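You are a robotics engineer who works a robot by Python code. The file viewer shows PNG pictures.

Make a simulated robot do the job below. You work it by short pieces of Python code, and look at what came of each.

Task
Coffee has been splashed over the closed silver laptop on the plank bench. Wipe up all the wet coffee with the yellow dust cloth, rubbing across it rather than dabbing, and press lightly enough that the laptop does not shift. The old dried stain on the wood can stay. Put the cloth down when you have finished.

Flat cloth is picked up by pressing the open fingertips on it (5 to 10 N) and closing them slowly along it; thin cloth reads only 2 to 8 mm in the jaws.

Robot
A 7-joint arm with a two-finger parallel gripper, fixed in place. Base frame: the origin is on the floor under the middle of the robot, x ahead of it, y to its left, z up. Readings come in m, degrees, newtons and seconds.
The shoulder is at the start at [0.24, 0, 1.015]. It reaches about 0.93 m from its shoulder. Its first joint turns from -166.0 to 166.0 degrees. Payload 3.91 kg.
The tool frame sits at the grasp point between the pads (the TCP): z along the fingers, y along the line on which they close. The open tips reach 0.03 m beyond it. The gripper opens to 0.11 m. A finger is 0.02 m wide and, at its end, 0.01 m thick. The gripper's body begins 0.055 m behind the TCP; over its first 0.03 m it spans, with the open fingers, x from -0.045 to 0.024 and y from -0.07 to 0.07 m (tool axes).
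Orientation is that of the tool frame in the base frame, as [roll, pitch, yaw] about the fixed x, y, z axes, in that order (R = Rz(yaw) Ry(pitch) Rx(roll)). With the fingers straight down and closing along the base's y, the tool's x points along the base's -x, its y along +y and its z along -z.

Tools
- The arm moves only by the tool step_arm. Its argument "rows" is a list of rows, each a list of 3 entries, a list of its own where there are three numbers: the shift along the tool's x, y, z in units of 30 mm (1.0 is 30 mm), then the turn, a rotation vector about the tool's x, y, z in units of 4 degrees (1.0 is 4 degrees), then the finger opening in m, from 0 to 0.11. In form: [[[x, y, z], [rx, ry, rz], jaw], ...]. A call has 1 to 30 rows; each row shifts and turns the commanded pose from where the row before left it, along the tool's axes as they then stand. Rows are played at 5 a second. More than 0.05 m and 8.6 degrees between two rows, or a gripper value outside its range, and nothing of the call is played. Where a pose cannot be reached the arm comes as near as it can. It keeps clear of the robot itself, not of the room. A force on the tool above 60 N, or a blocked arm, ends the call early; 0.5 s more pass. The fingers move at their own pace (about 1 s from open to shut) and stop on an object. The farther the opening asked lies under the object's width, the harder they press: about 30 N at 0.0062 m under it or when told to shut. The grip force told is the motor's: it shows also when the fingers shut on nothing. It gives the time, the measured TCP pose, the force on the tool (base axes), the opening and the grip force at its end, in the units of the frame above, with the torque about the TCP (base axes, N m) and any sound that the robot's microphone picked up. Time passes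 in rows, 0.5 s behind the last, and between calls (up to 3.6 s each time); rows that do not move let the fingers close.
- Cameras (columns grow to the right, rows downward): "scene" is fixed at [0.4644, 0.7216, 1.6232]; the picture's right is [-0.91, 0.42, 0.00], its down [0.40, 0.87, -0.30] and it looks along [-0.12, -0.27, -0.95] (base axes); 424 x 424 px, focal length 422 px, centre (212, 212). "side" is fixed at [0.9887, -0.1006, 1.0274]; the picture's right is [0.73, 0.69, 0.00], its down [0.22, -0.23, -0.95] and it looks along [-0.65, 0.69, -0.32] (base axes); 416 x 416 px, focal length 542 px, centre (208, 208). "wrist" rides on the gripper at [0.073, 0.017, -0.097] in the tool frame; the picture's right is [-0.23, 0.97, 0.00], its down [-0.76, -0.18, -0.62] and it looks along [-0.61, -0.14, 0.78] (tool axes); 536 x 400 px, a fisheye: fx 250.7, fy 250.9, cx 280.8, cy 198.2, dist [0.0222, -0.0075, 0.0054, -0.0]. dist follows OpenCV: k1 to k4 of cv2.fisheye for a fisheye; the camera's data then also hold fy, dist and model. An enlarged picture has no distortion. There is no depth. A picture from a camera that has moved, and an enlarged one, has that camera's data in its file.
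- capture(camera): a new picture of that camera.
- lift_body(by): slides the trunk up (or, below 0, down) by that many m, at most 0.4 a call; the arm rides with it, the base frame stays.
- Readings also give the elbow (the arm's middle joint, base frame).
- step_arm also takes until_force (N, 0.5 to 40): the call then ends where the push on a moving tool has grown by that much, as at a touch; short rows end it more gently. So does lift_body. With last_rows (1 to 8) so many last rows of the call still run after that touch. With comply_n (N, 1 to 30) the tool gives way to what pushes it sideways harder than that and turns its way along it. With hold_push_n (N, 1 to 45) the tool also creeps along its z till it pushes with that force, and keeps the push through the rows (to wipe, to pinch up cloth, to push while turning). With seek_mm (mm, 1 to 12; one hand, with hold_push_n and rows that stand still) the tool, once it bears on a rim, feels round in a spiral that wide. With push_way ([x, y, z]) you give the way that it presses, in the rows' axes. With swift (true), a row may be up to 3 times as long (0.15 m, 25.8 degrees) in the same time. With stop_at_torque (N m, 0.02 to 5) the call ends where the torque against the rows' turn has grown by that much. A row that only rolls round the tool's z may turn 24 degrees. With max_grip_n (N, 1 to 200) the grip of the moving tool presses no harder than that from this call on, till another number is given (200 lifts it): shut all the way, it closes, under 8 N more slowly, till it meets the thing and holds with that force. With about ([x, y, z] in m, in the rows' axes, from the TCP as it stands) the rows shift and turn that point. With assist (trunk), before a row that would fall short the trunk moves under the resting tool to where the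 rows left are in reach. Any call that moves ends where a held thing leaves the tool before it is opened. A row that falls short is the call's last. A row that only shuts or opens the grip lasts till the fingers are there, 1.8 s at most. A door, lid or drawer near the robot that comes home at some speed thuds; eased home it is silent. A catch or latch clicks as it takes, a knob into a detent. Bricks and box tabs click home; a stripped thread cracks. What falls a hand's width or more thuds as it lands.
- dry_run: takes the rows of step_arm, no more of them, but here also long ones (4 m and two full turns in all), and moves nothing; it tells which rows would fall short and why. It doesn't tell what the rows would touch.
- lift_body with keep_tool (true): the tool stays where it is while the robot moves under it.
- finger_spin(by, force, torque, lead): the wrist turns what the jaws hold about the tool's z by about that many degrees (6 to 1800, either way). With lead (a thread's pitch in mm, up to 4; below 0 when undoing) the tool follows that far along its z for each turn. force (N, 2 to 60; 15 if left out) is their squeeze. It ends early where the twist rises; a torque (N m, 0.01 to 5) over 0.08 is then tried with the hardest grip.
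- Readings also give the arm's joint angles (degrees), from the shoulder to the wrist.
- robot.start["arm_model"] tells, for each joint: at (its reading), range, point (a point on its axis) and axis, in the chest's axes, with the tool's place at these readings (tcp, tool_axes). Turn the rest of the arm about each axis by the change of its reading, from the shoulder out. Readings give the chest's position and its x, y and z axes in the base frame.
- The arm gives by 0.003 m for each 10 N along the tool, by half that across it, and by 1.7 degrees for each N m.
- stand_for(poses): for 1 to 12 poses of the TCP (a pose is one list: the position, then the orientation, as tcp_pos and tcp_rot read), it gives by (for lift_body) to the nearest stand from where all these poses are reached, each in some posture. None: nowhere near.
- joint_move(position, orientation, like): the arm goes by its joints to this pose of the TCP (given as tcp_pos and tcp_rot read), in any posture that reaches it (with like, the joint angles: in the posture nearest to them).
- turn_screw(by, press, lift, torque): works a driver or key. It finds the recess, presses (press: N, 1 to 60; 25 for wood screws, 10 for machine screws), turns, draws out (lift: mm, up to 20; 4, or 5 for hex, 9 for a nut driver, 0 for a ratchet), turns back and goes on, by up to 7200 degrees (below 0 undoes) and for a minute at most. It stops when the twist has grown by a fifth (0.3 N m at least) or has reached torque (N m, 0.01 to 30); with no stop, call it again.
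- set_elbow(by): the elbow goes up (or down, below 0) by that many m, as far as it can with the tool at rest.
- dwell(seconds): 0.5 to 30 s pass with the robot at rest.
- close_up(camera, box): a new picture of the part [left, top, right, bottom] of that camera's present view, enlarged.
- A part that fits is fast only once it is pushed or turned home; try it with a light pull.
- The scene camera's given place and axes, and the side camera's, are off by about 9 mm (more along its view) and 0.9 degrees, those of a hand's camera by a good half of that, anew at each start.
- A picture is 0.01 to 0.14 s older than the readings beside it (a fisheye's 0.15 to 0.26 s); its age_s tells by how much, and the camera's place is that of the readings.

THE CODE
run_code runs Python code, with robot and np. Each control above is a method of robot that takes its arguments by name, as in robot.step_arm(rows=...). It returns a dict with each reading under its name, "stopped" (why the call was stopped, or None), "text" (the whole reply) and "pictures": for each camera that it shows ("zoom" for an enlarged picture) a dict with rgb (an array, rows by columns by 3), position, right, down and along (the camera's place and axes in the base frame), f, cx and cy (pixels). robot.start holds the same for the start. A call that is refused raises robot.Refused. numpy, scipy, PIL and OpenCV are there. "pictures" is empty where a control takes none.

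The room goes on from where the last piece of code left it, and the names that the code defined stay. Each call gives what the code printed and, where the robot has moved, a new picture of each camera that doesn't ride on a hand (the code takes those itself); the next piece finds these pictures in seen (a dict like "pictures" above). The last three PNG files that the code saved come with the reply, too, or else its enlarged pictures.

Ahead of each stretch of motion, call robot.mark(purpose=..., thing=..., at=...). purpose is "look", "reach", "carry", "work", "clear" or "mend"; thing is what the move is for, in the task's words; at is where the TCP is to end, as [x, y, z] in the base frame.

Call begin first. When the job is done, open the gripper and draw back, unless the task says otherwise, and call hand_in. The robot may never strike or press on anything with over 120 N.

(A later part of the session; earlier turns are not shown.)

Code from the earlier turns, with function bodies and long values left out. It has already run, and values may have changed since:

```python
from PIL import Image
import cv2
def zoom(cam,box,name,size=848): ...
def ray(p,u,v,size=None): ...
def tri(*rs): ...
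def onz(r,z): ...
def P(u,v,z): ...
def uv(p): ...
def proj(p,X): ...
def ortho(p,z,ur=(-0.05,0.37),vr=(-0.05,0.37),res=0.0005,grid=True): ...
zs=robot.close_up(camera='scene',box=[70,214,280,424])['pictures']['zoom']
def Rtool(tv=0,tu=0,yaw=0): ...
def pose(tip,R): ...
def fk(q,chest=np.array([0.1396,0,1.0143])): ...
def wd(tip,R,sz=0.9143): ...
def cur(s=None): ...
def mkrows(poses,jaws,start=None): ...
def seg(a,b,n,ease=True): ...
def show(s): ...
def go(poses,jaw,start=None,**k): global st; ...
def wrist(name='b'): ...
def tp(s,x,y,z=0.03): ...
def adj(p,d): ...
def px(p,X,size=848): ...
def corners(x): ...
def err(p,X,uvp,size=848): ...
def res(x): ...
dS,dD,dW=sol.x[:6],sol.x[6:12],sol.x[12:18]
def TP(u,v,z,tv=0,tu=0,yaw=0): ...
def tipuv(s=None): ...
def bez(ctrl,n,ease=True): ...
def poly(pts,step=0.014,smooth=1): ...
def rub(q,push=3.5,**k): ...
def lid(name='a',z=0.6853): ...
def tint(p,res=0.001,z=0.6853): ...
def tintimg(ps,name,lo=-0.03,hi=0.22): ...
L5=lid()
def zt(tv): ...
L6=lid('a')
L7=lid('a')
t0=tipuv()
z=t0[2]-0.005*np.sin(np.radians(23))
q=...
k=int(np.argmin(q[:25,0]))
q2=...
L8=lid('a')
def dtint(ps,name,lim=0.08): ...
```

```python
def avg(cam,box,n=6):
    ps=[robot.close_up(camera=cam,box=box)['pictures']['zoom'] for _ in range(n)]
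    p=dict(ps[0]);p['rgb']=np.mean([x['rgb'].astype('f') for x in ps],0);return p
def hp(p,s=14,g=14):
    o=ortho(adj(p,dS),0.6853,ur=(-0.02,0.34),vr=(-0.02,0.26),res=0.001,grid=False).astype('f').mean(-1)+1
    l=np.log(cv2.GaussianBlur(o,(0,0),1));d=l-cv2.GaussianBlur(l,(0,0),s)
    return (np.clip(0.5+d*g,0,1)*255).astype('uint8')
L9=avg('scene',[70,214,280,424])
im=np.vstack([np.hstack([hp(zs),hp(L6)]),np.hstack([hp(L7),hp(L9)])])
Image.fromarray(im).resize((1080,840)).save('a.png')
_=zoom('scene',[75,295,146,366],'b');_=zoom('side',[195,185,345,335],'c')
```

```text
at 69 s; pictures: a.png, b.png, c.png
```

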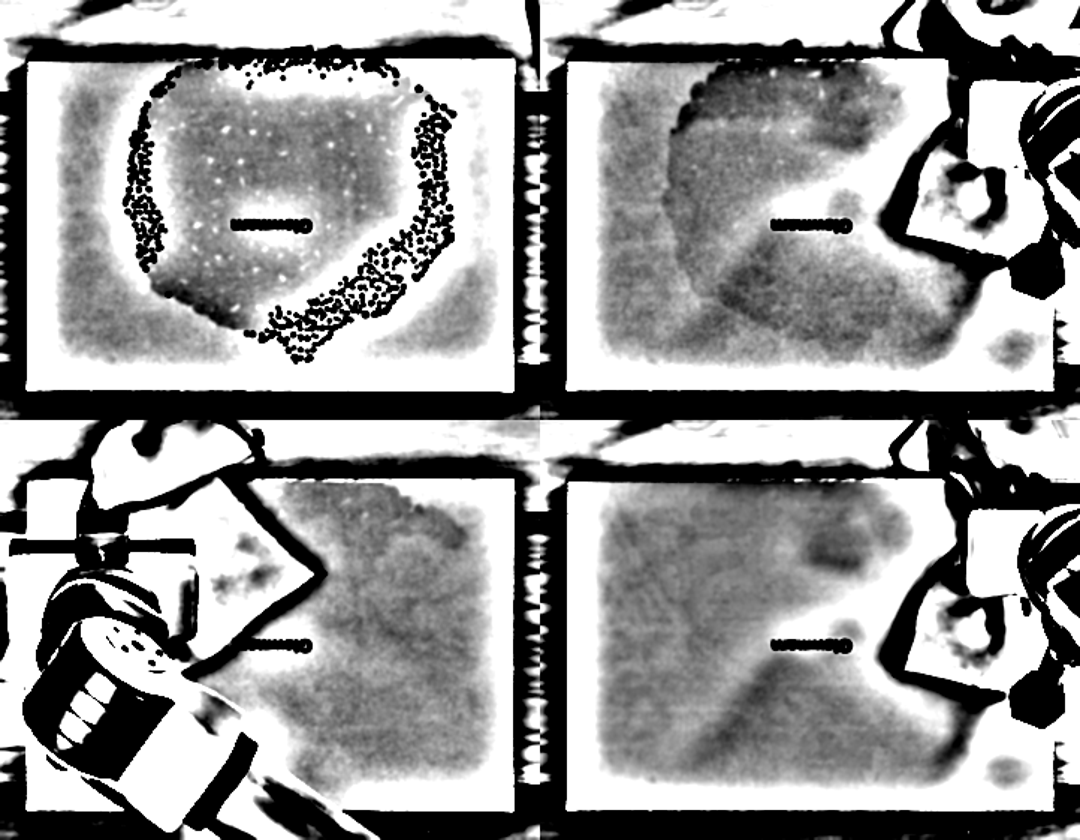

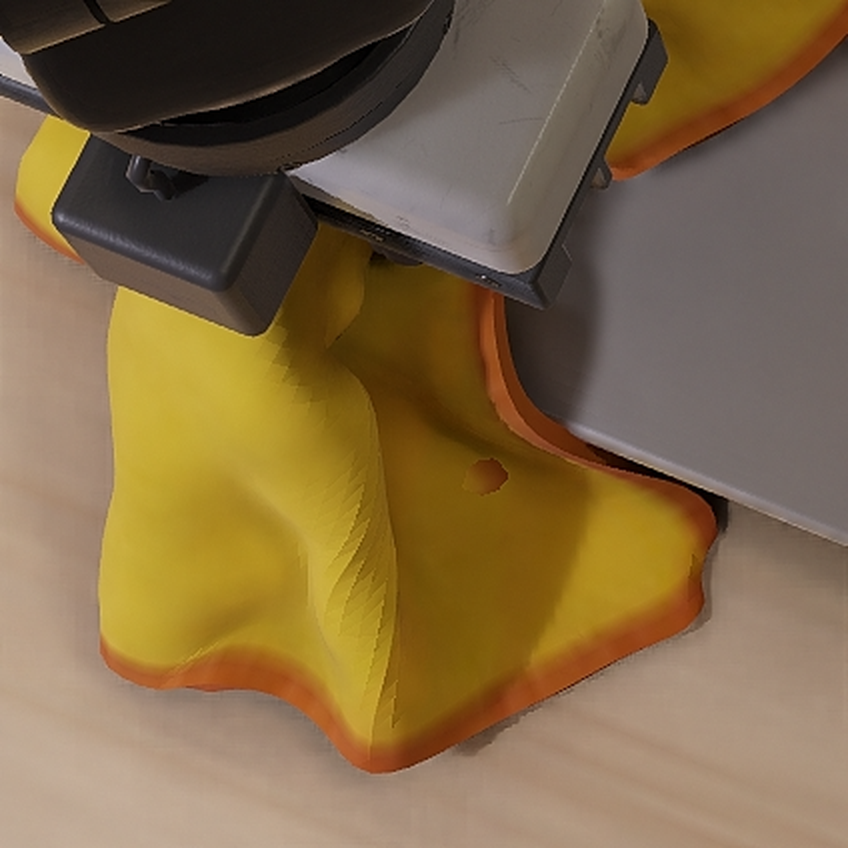

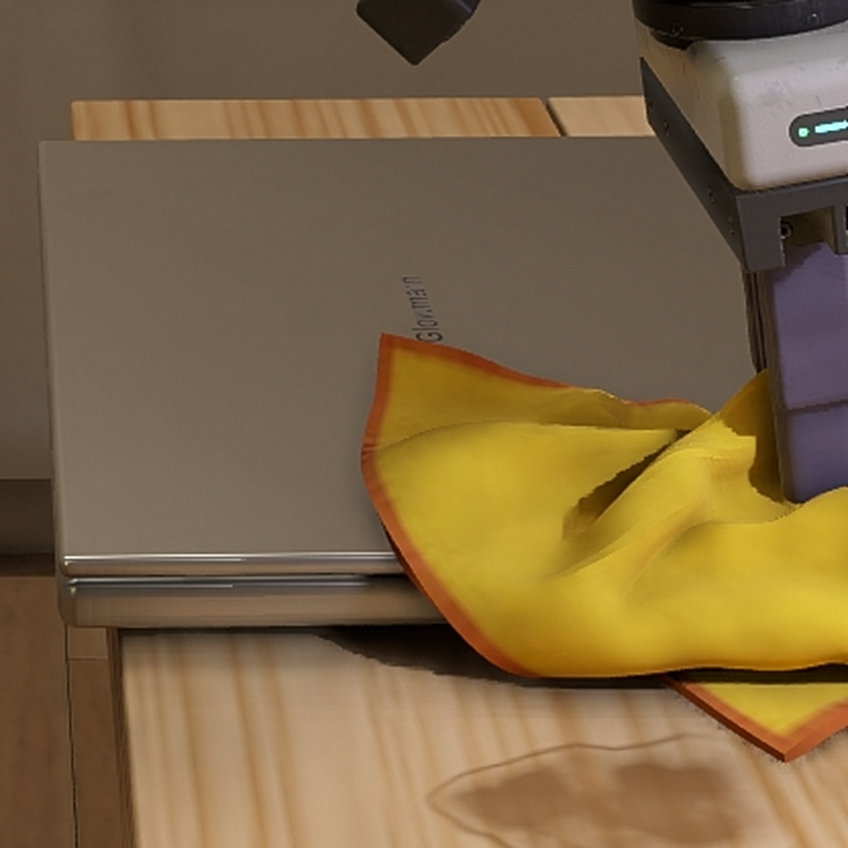

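```python
t0=tipuv()
robot.mark(purpose='carry',thing='yellow dust cloth',at=TP(-0.155,0.18,0.675)[0].tolist())
go(bez([[*t0,10],[0.02,0.194,0.775,7],[-0.12,0.182,0.775,0],[-0.155,0.18,0.682,0]],14),0)
L10=lid('a');e5=zoom('scene',[100,300,200,400],'b');w=wrist('c')
```

```text
t 72.3 stop None tip uvz [-0.1524  0.1805  0.679 ] rot [-179.9, -0.1, -135.2] F [-0.2, 0.6, 0.5] M [0.01, 0.03, 0.03] w 0.0031 7.7 q [-10.9, 93.7, -95.3, 57.4, -84.1, 87.6, -156.8] elbow [0.586, 0.1034, 0.9233] chest 0.9073
at 72 s; pictures: scene, side, a.png, b.png, c.png
```

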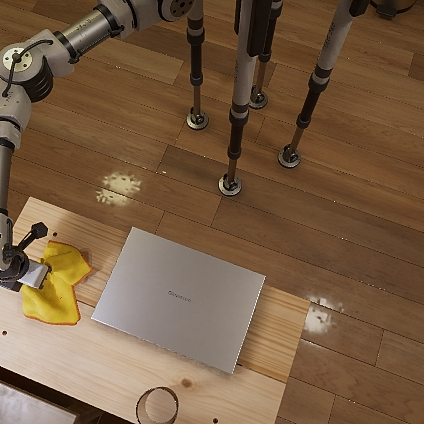

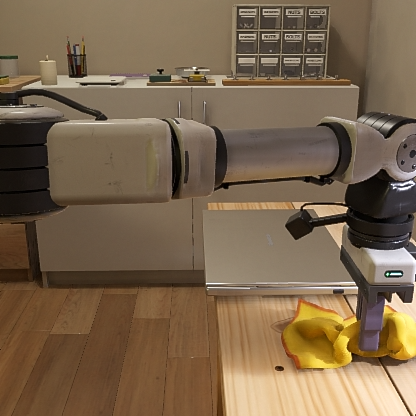

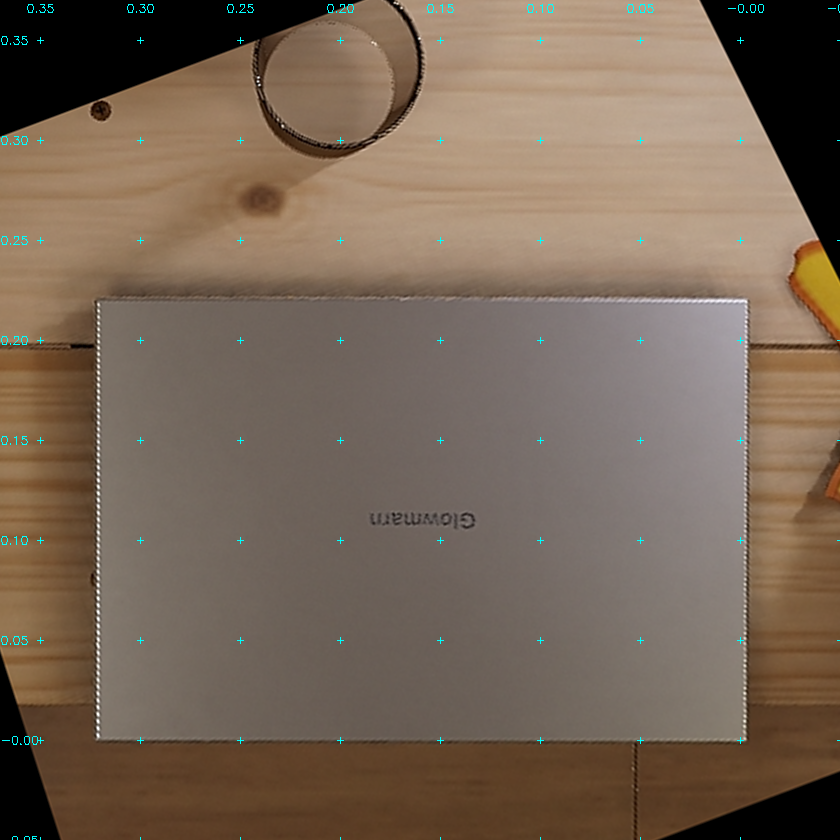

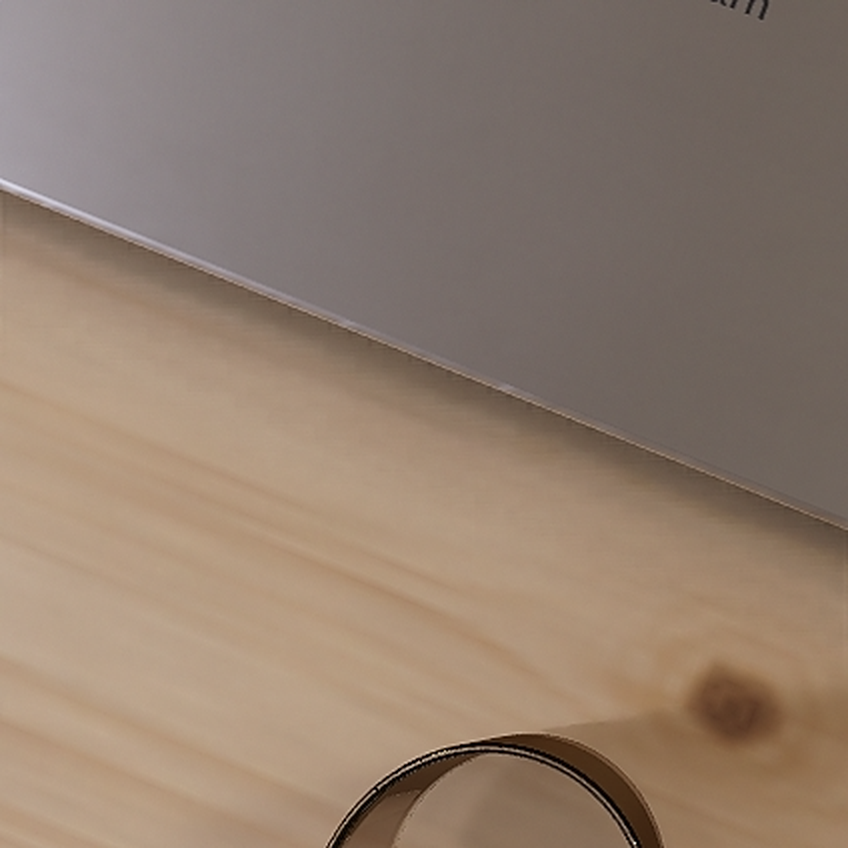

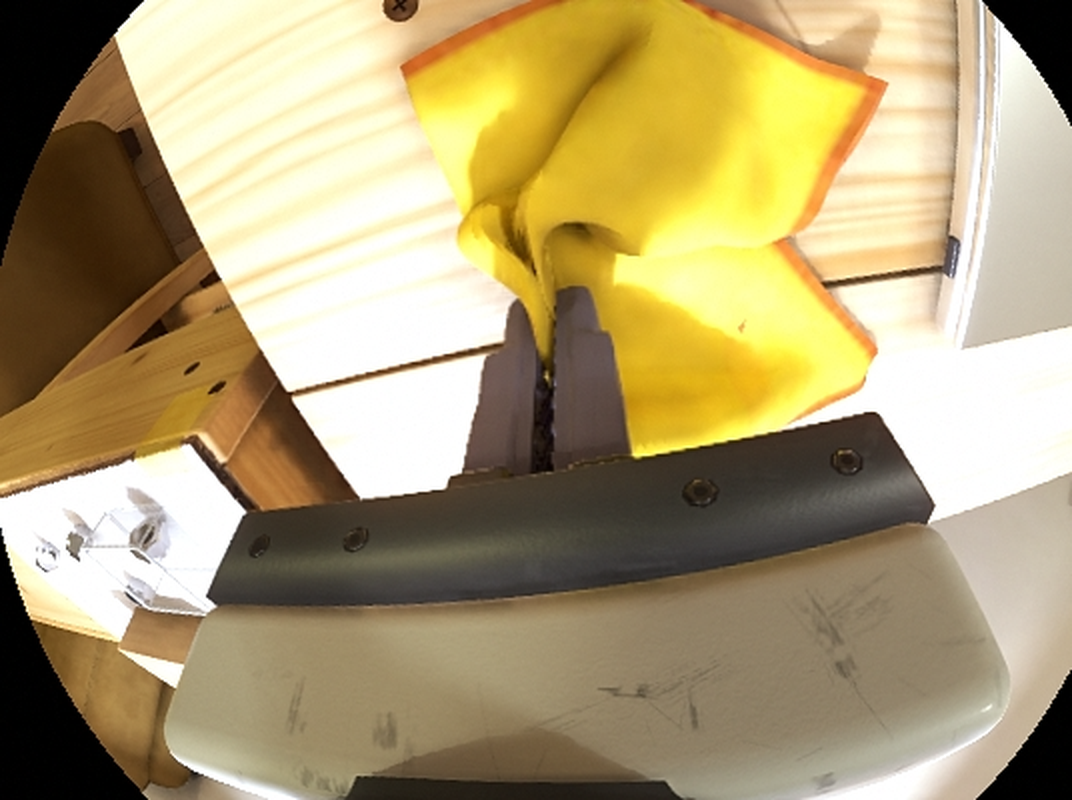

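```python
E=avg('scene',[125,312,196,383],6)
o=ortho(adj(E,dS),0.6853,ur=(0.06,0.23),vr=(0.185,0.255),res=0.00016,grid=False)
L11=avg('scene',[70,214,280,424])
Image.fromarray(np.clip((o-70)*2.2,0,255).astype('uint8')).save('a.png')
dtint([L8,L11],'b',0.05)
_=zoom('side',[290,200,370,280],'c')
```

```text
at 72 s; pictures: a.png, b.png, c.png
```

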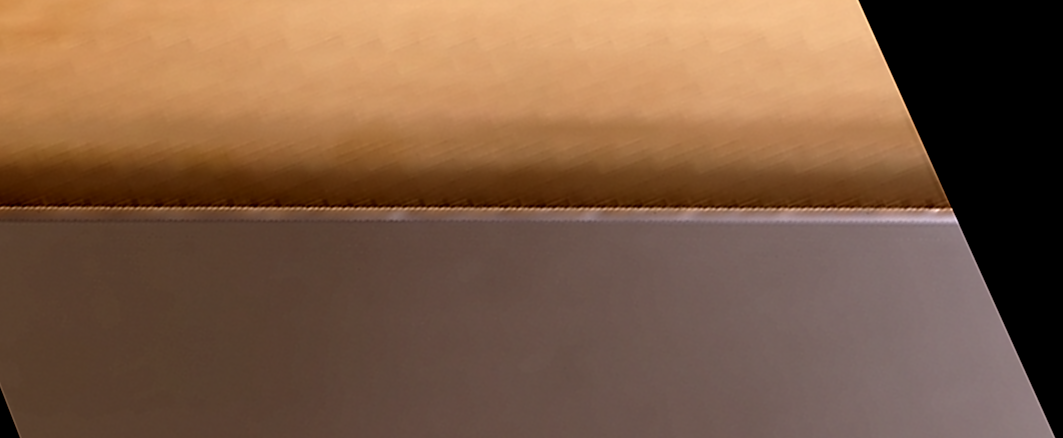

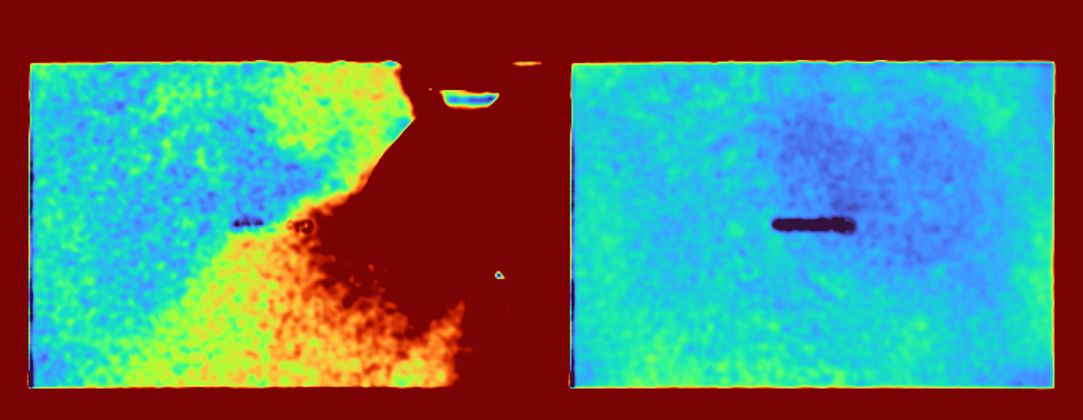

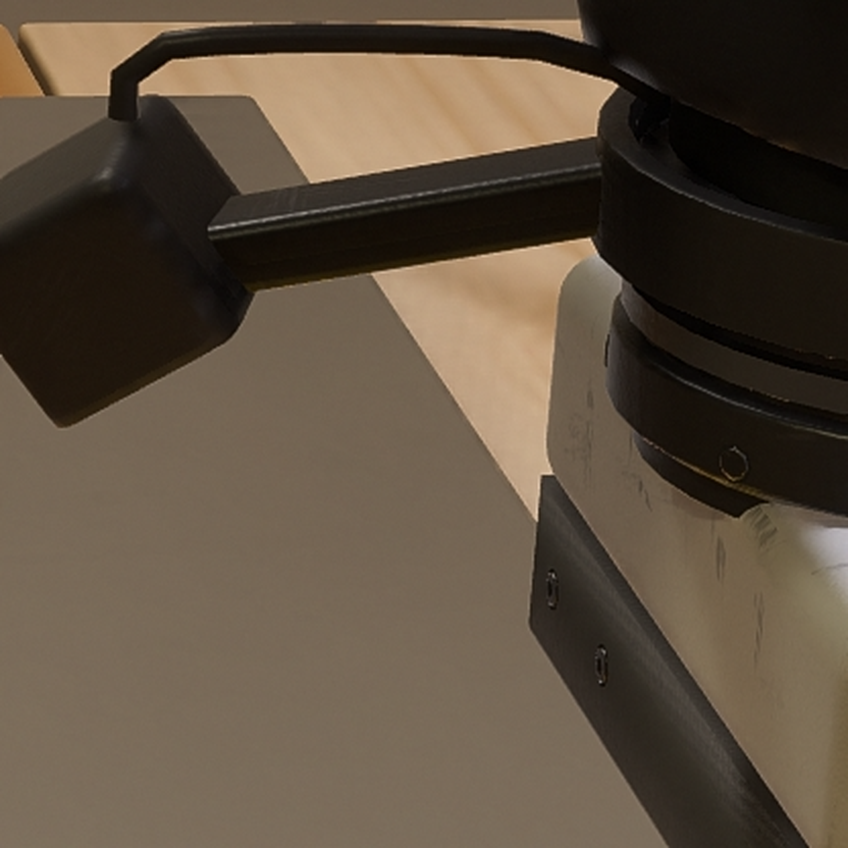

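```python
end=TP(-0.18,0.18,0.675)
robot.mark(purpose='carry',thing='yellow dust cloth',at=end[0].tolist())
go(seg(cur(),end,3),0)
up=TP(-0.18,0.13,0.84)
robot.mark(purpose='clear',thing='yellow dust cloth',at=up[0].tolist())
t0=tipuv()
ps=[cur()]*3+bez([t0,[t0[0],t0[1],0.78],[-0.18,0.13,0.84]],9)
go(ps,[0.03,0.06,0.06]+[0.07]*9)
Lf=lid('a');w=wrist('b')
im=np.hstack([zs['rgb'],Lf['rgb']]);Image.fromarray(im).save('c.png')
```

```text
t 73.4 stop None tip uvz [-0.1813  0.1819  0.6758] rot [-179.9, -0.1, -135.2] F [0.1, 0.4, 0.1] M [0.02, -0.01, 0.0] w 0.0031 8.7 q [-9.3, 93.3, -95.5, 56.0, -84.3, 87.4, -159.8] elbow [0.5901, 0.0937, 0.9268] chest 0.9073
t 76.8 stop None tip uvz [-0.1842  0.1291  0.8414] rot [-179.9, 0.0, -135.2] F [-1.2, 1.1, 0.7] M [0.03, 0.01, 0.01] w 0.07 0.0 q [-1.5, 106.4, -86.9, 66.9, -76.2, 99.2, -154.8] elbow [0.5831, 0.0424, 1.0104] chest 0.9073
at 77 s; pictures: scene, side, a.png, b.png, c.png
```

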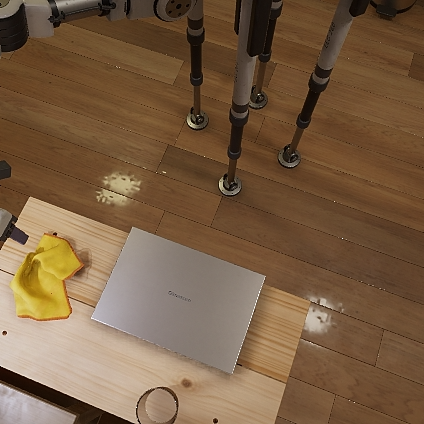

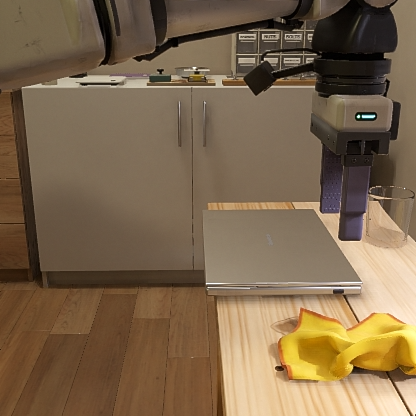

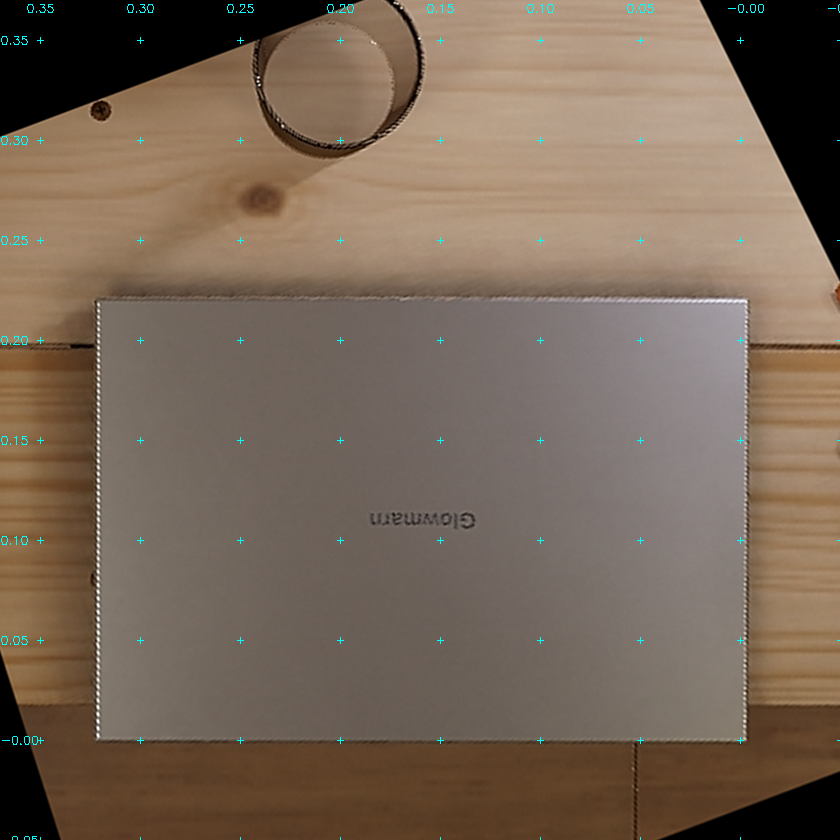

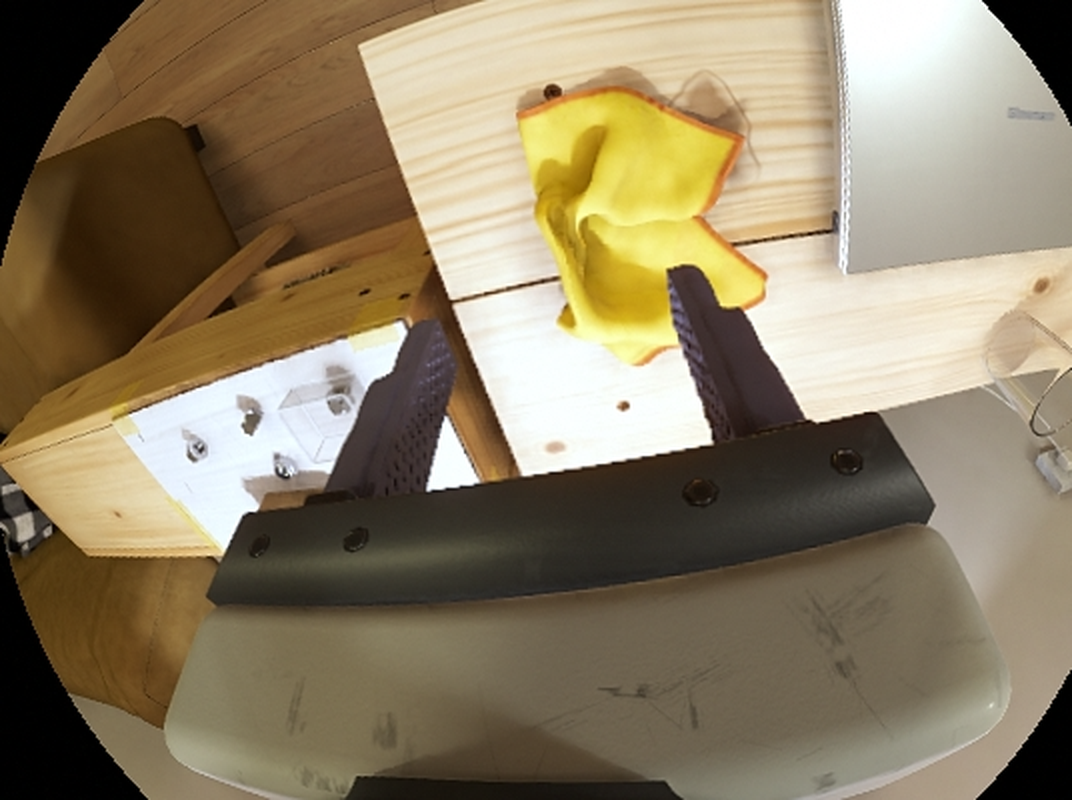

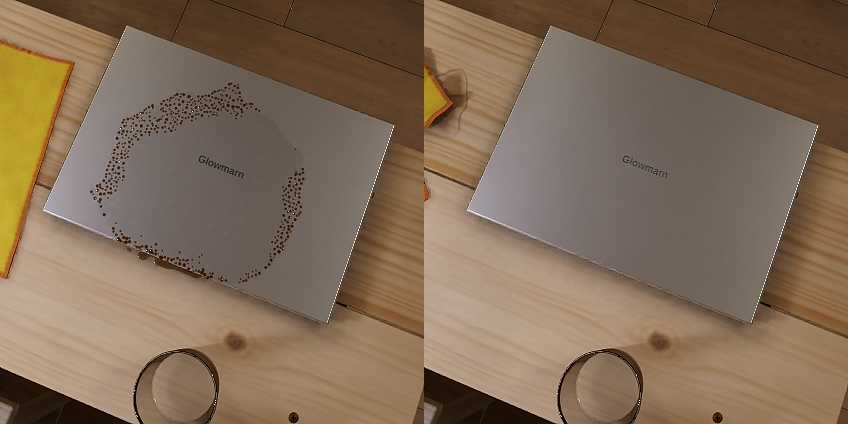

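Request:
hand_in()

```text
Handed in.
```

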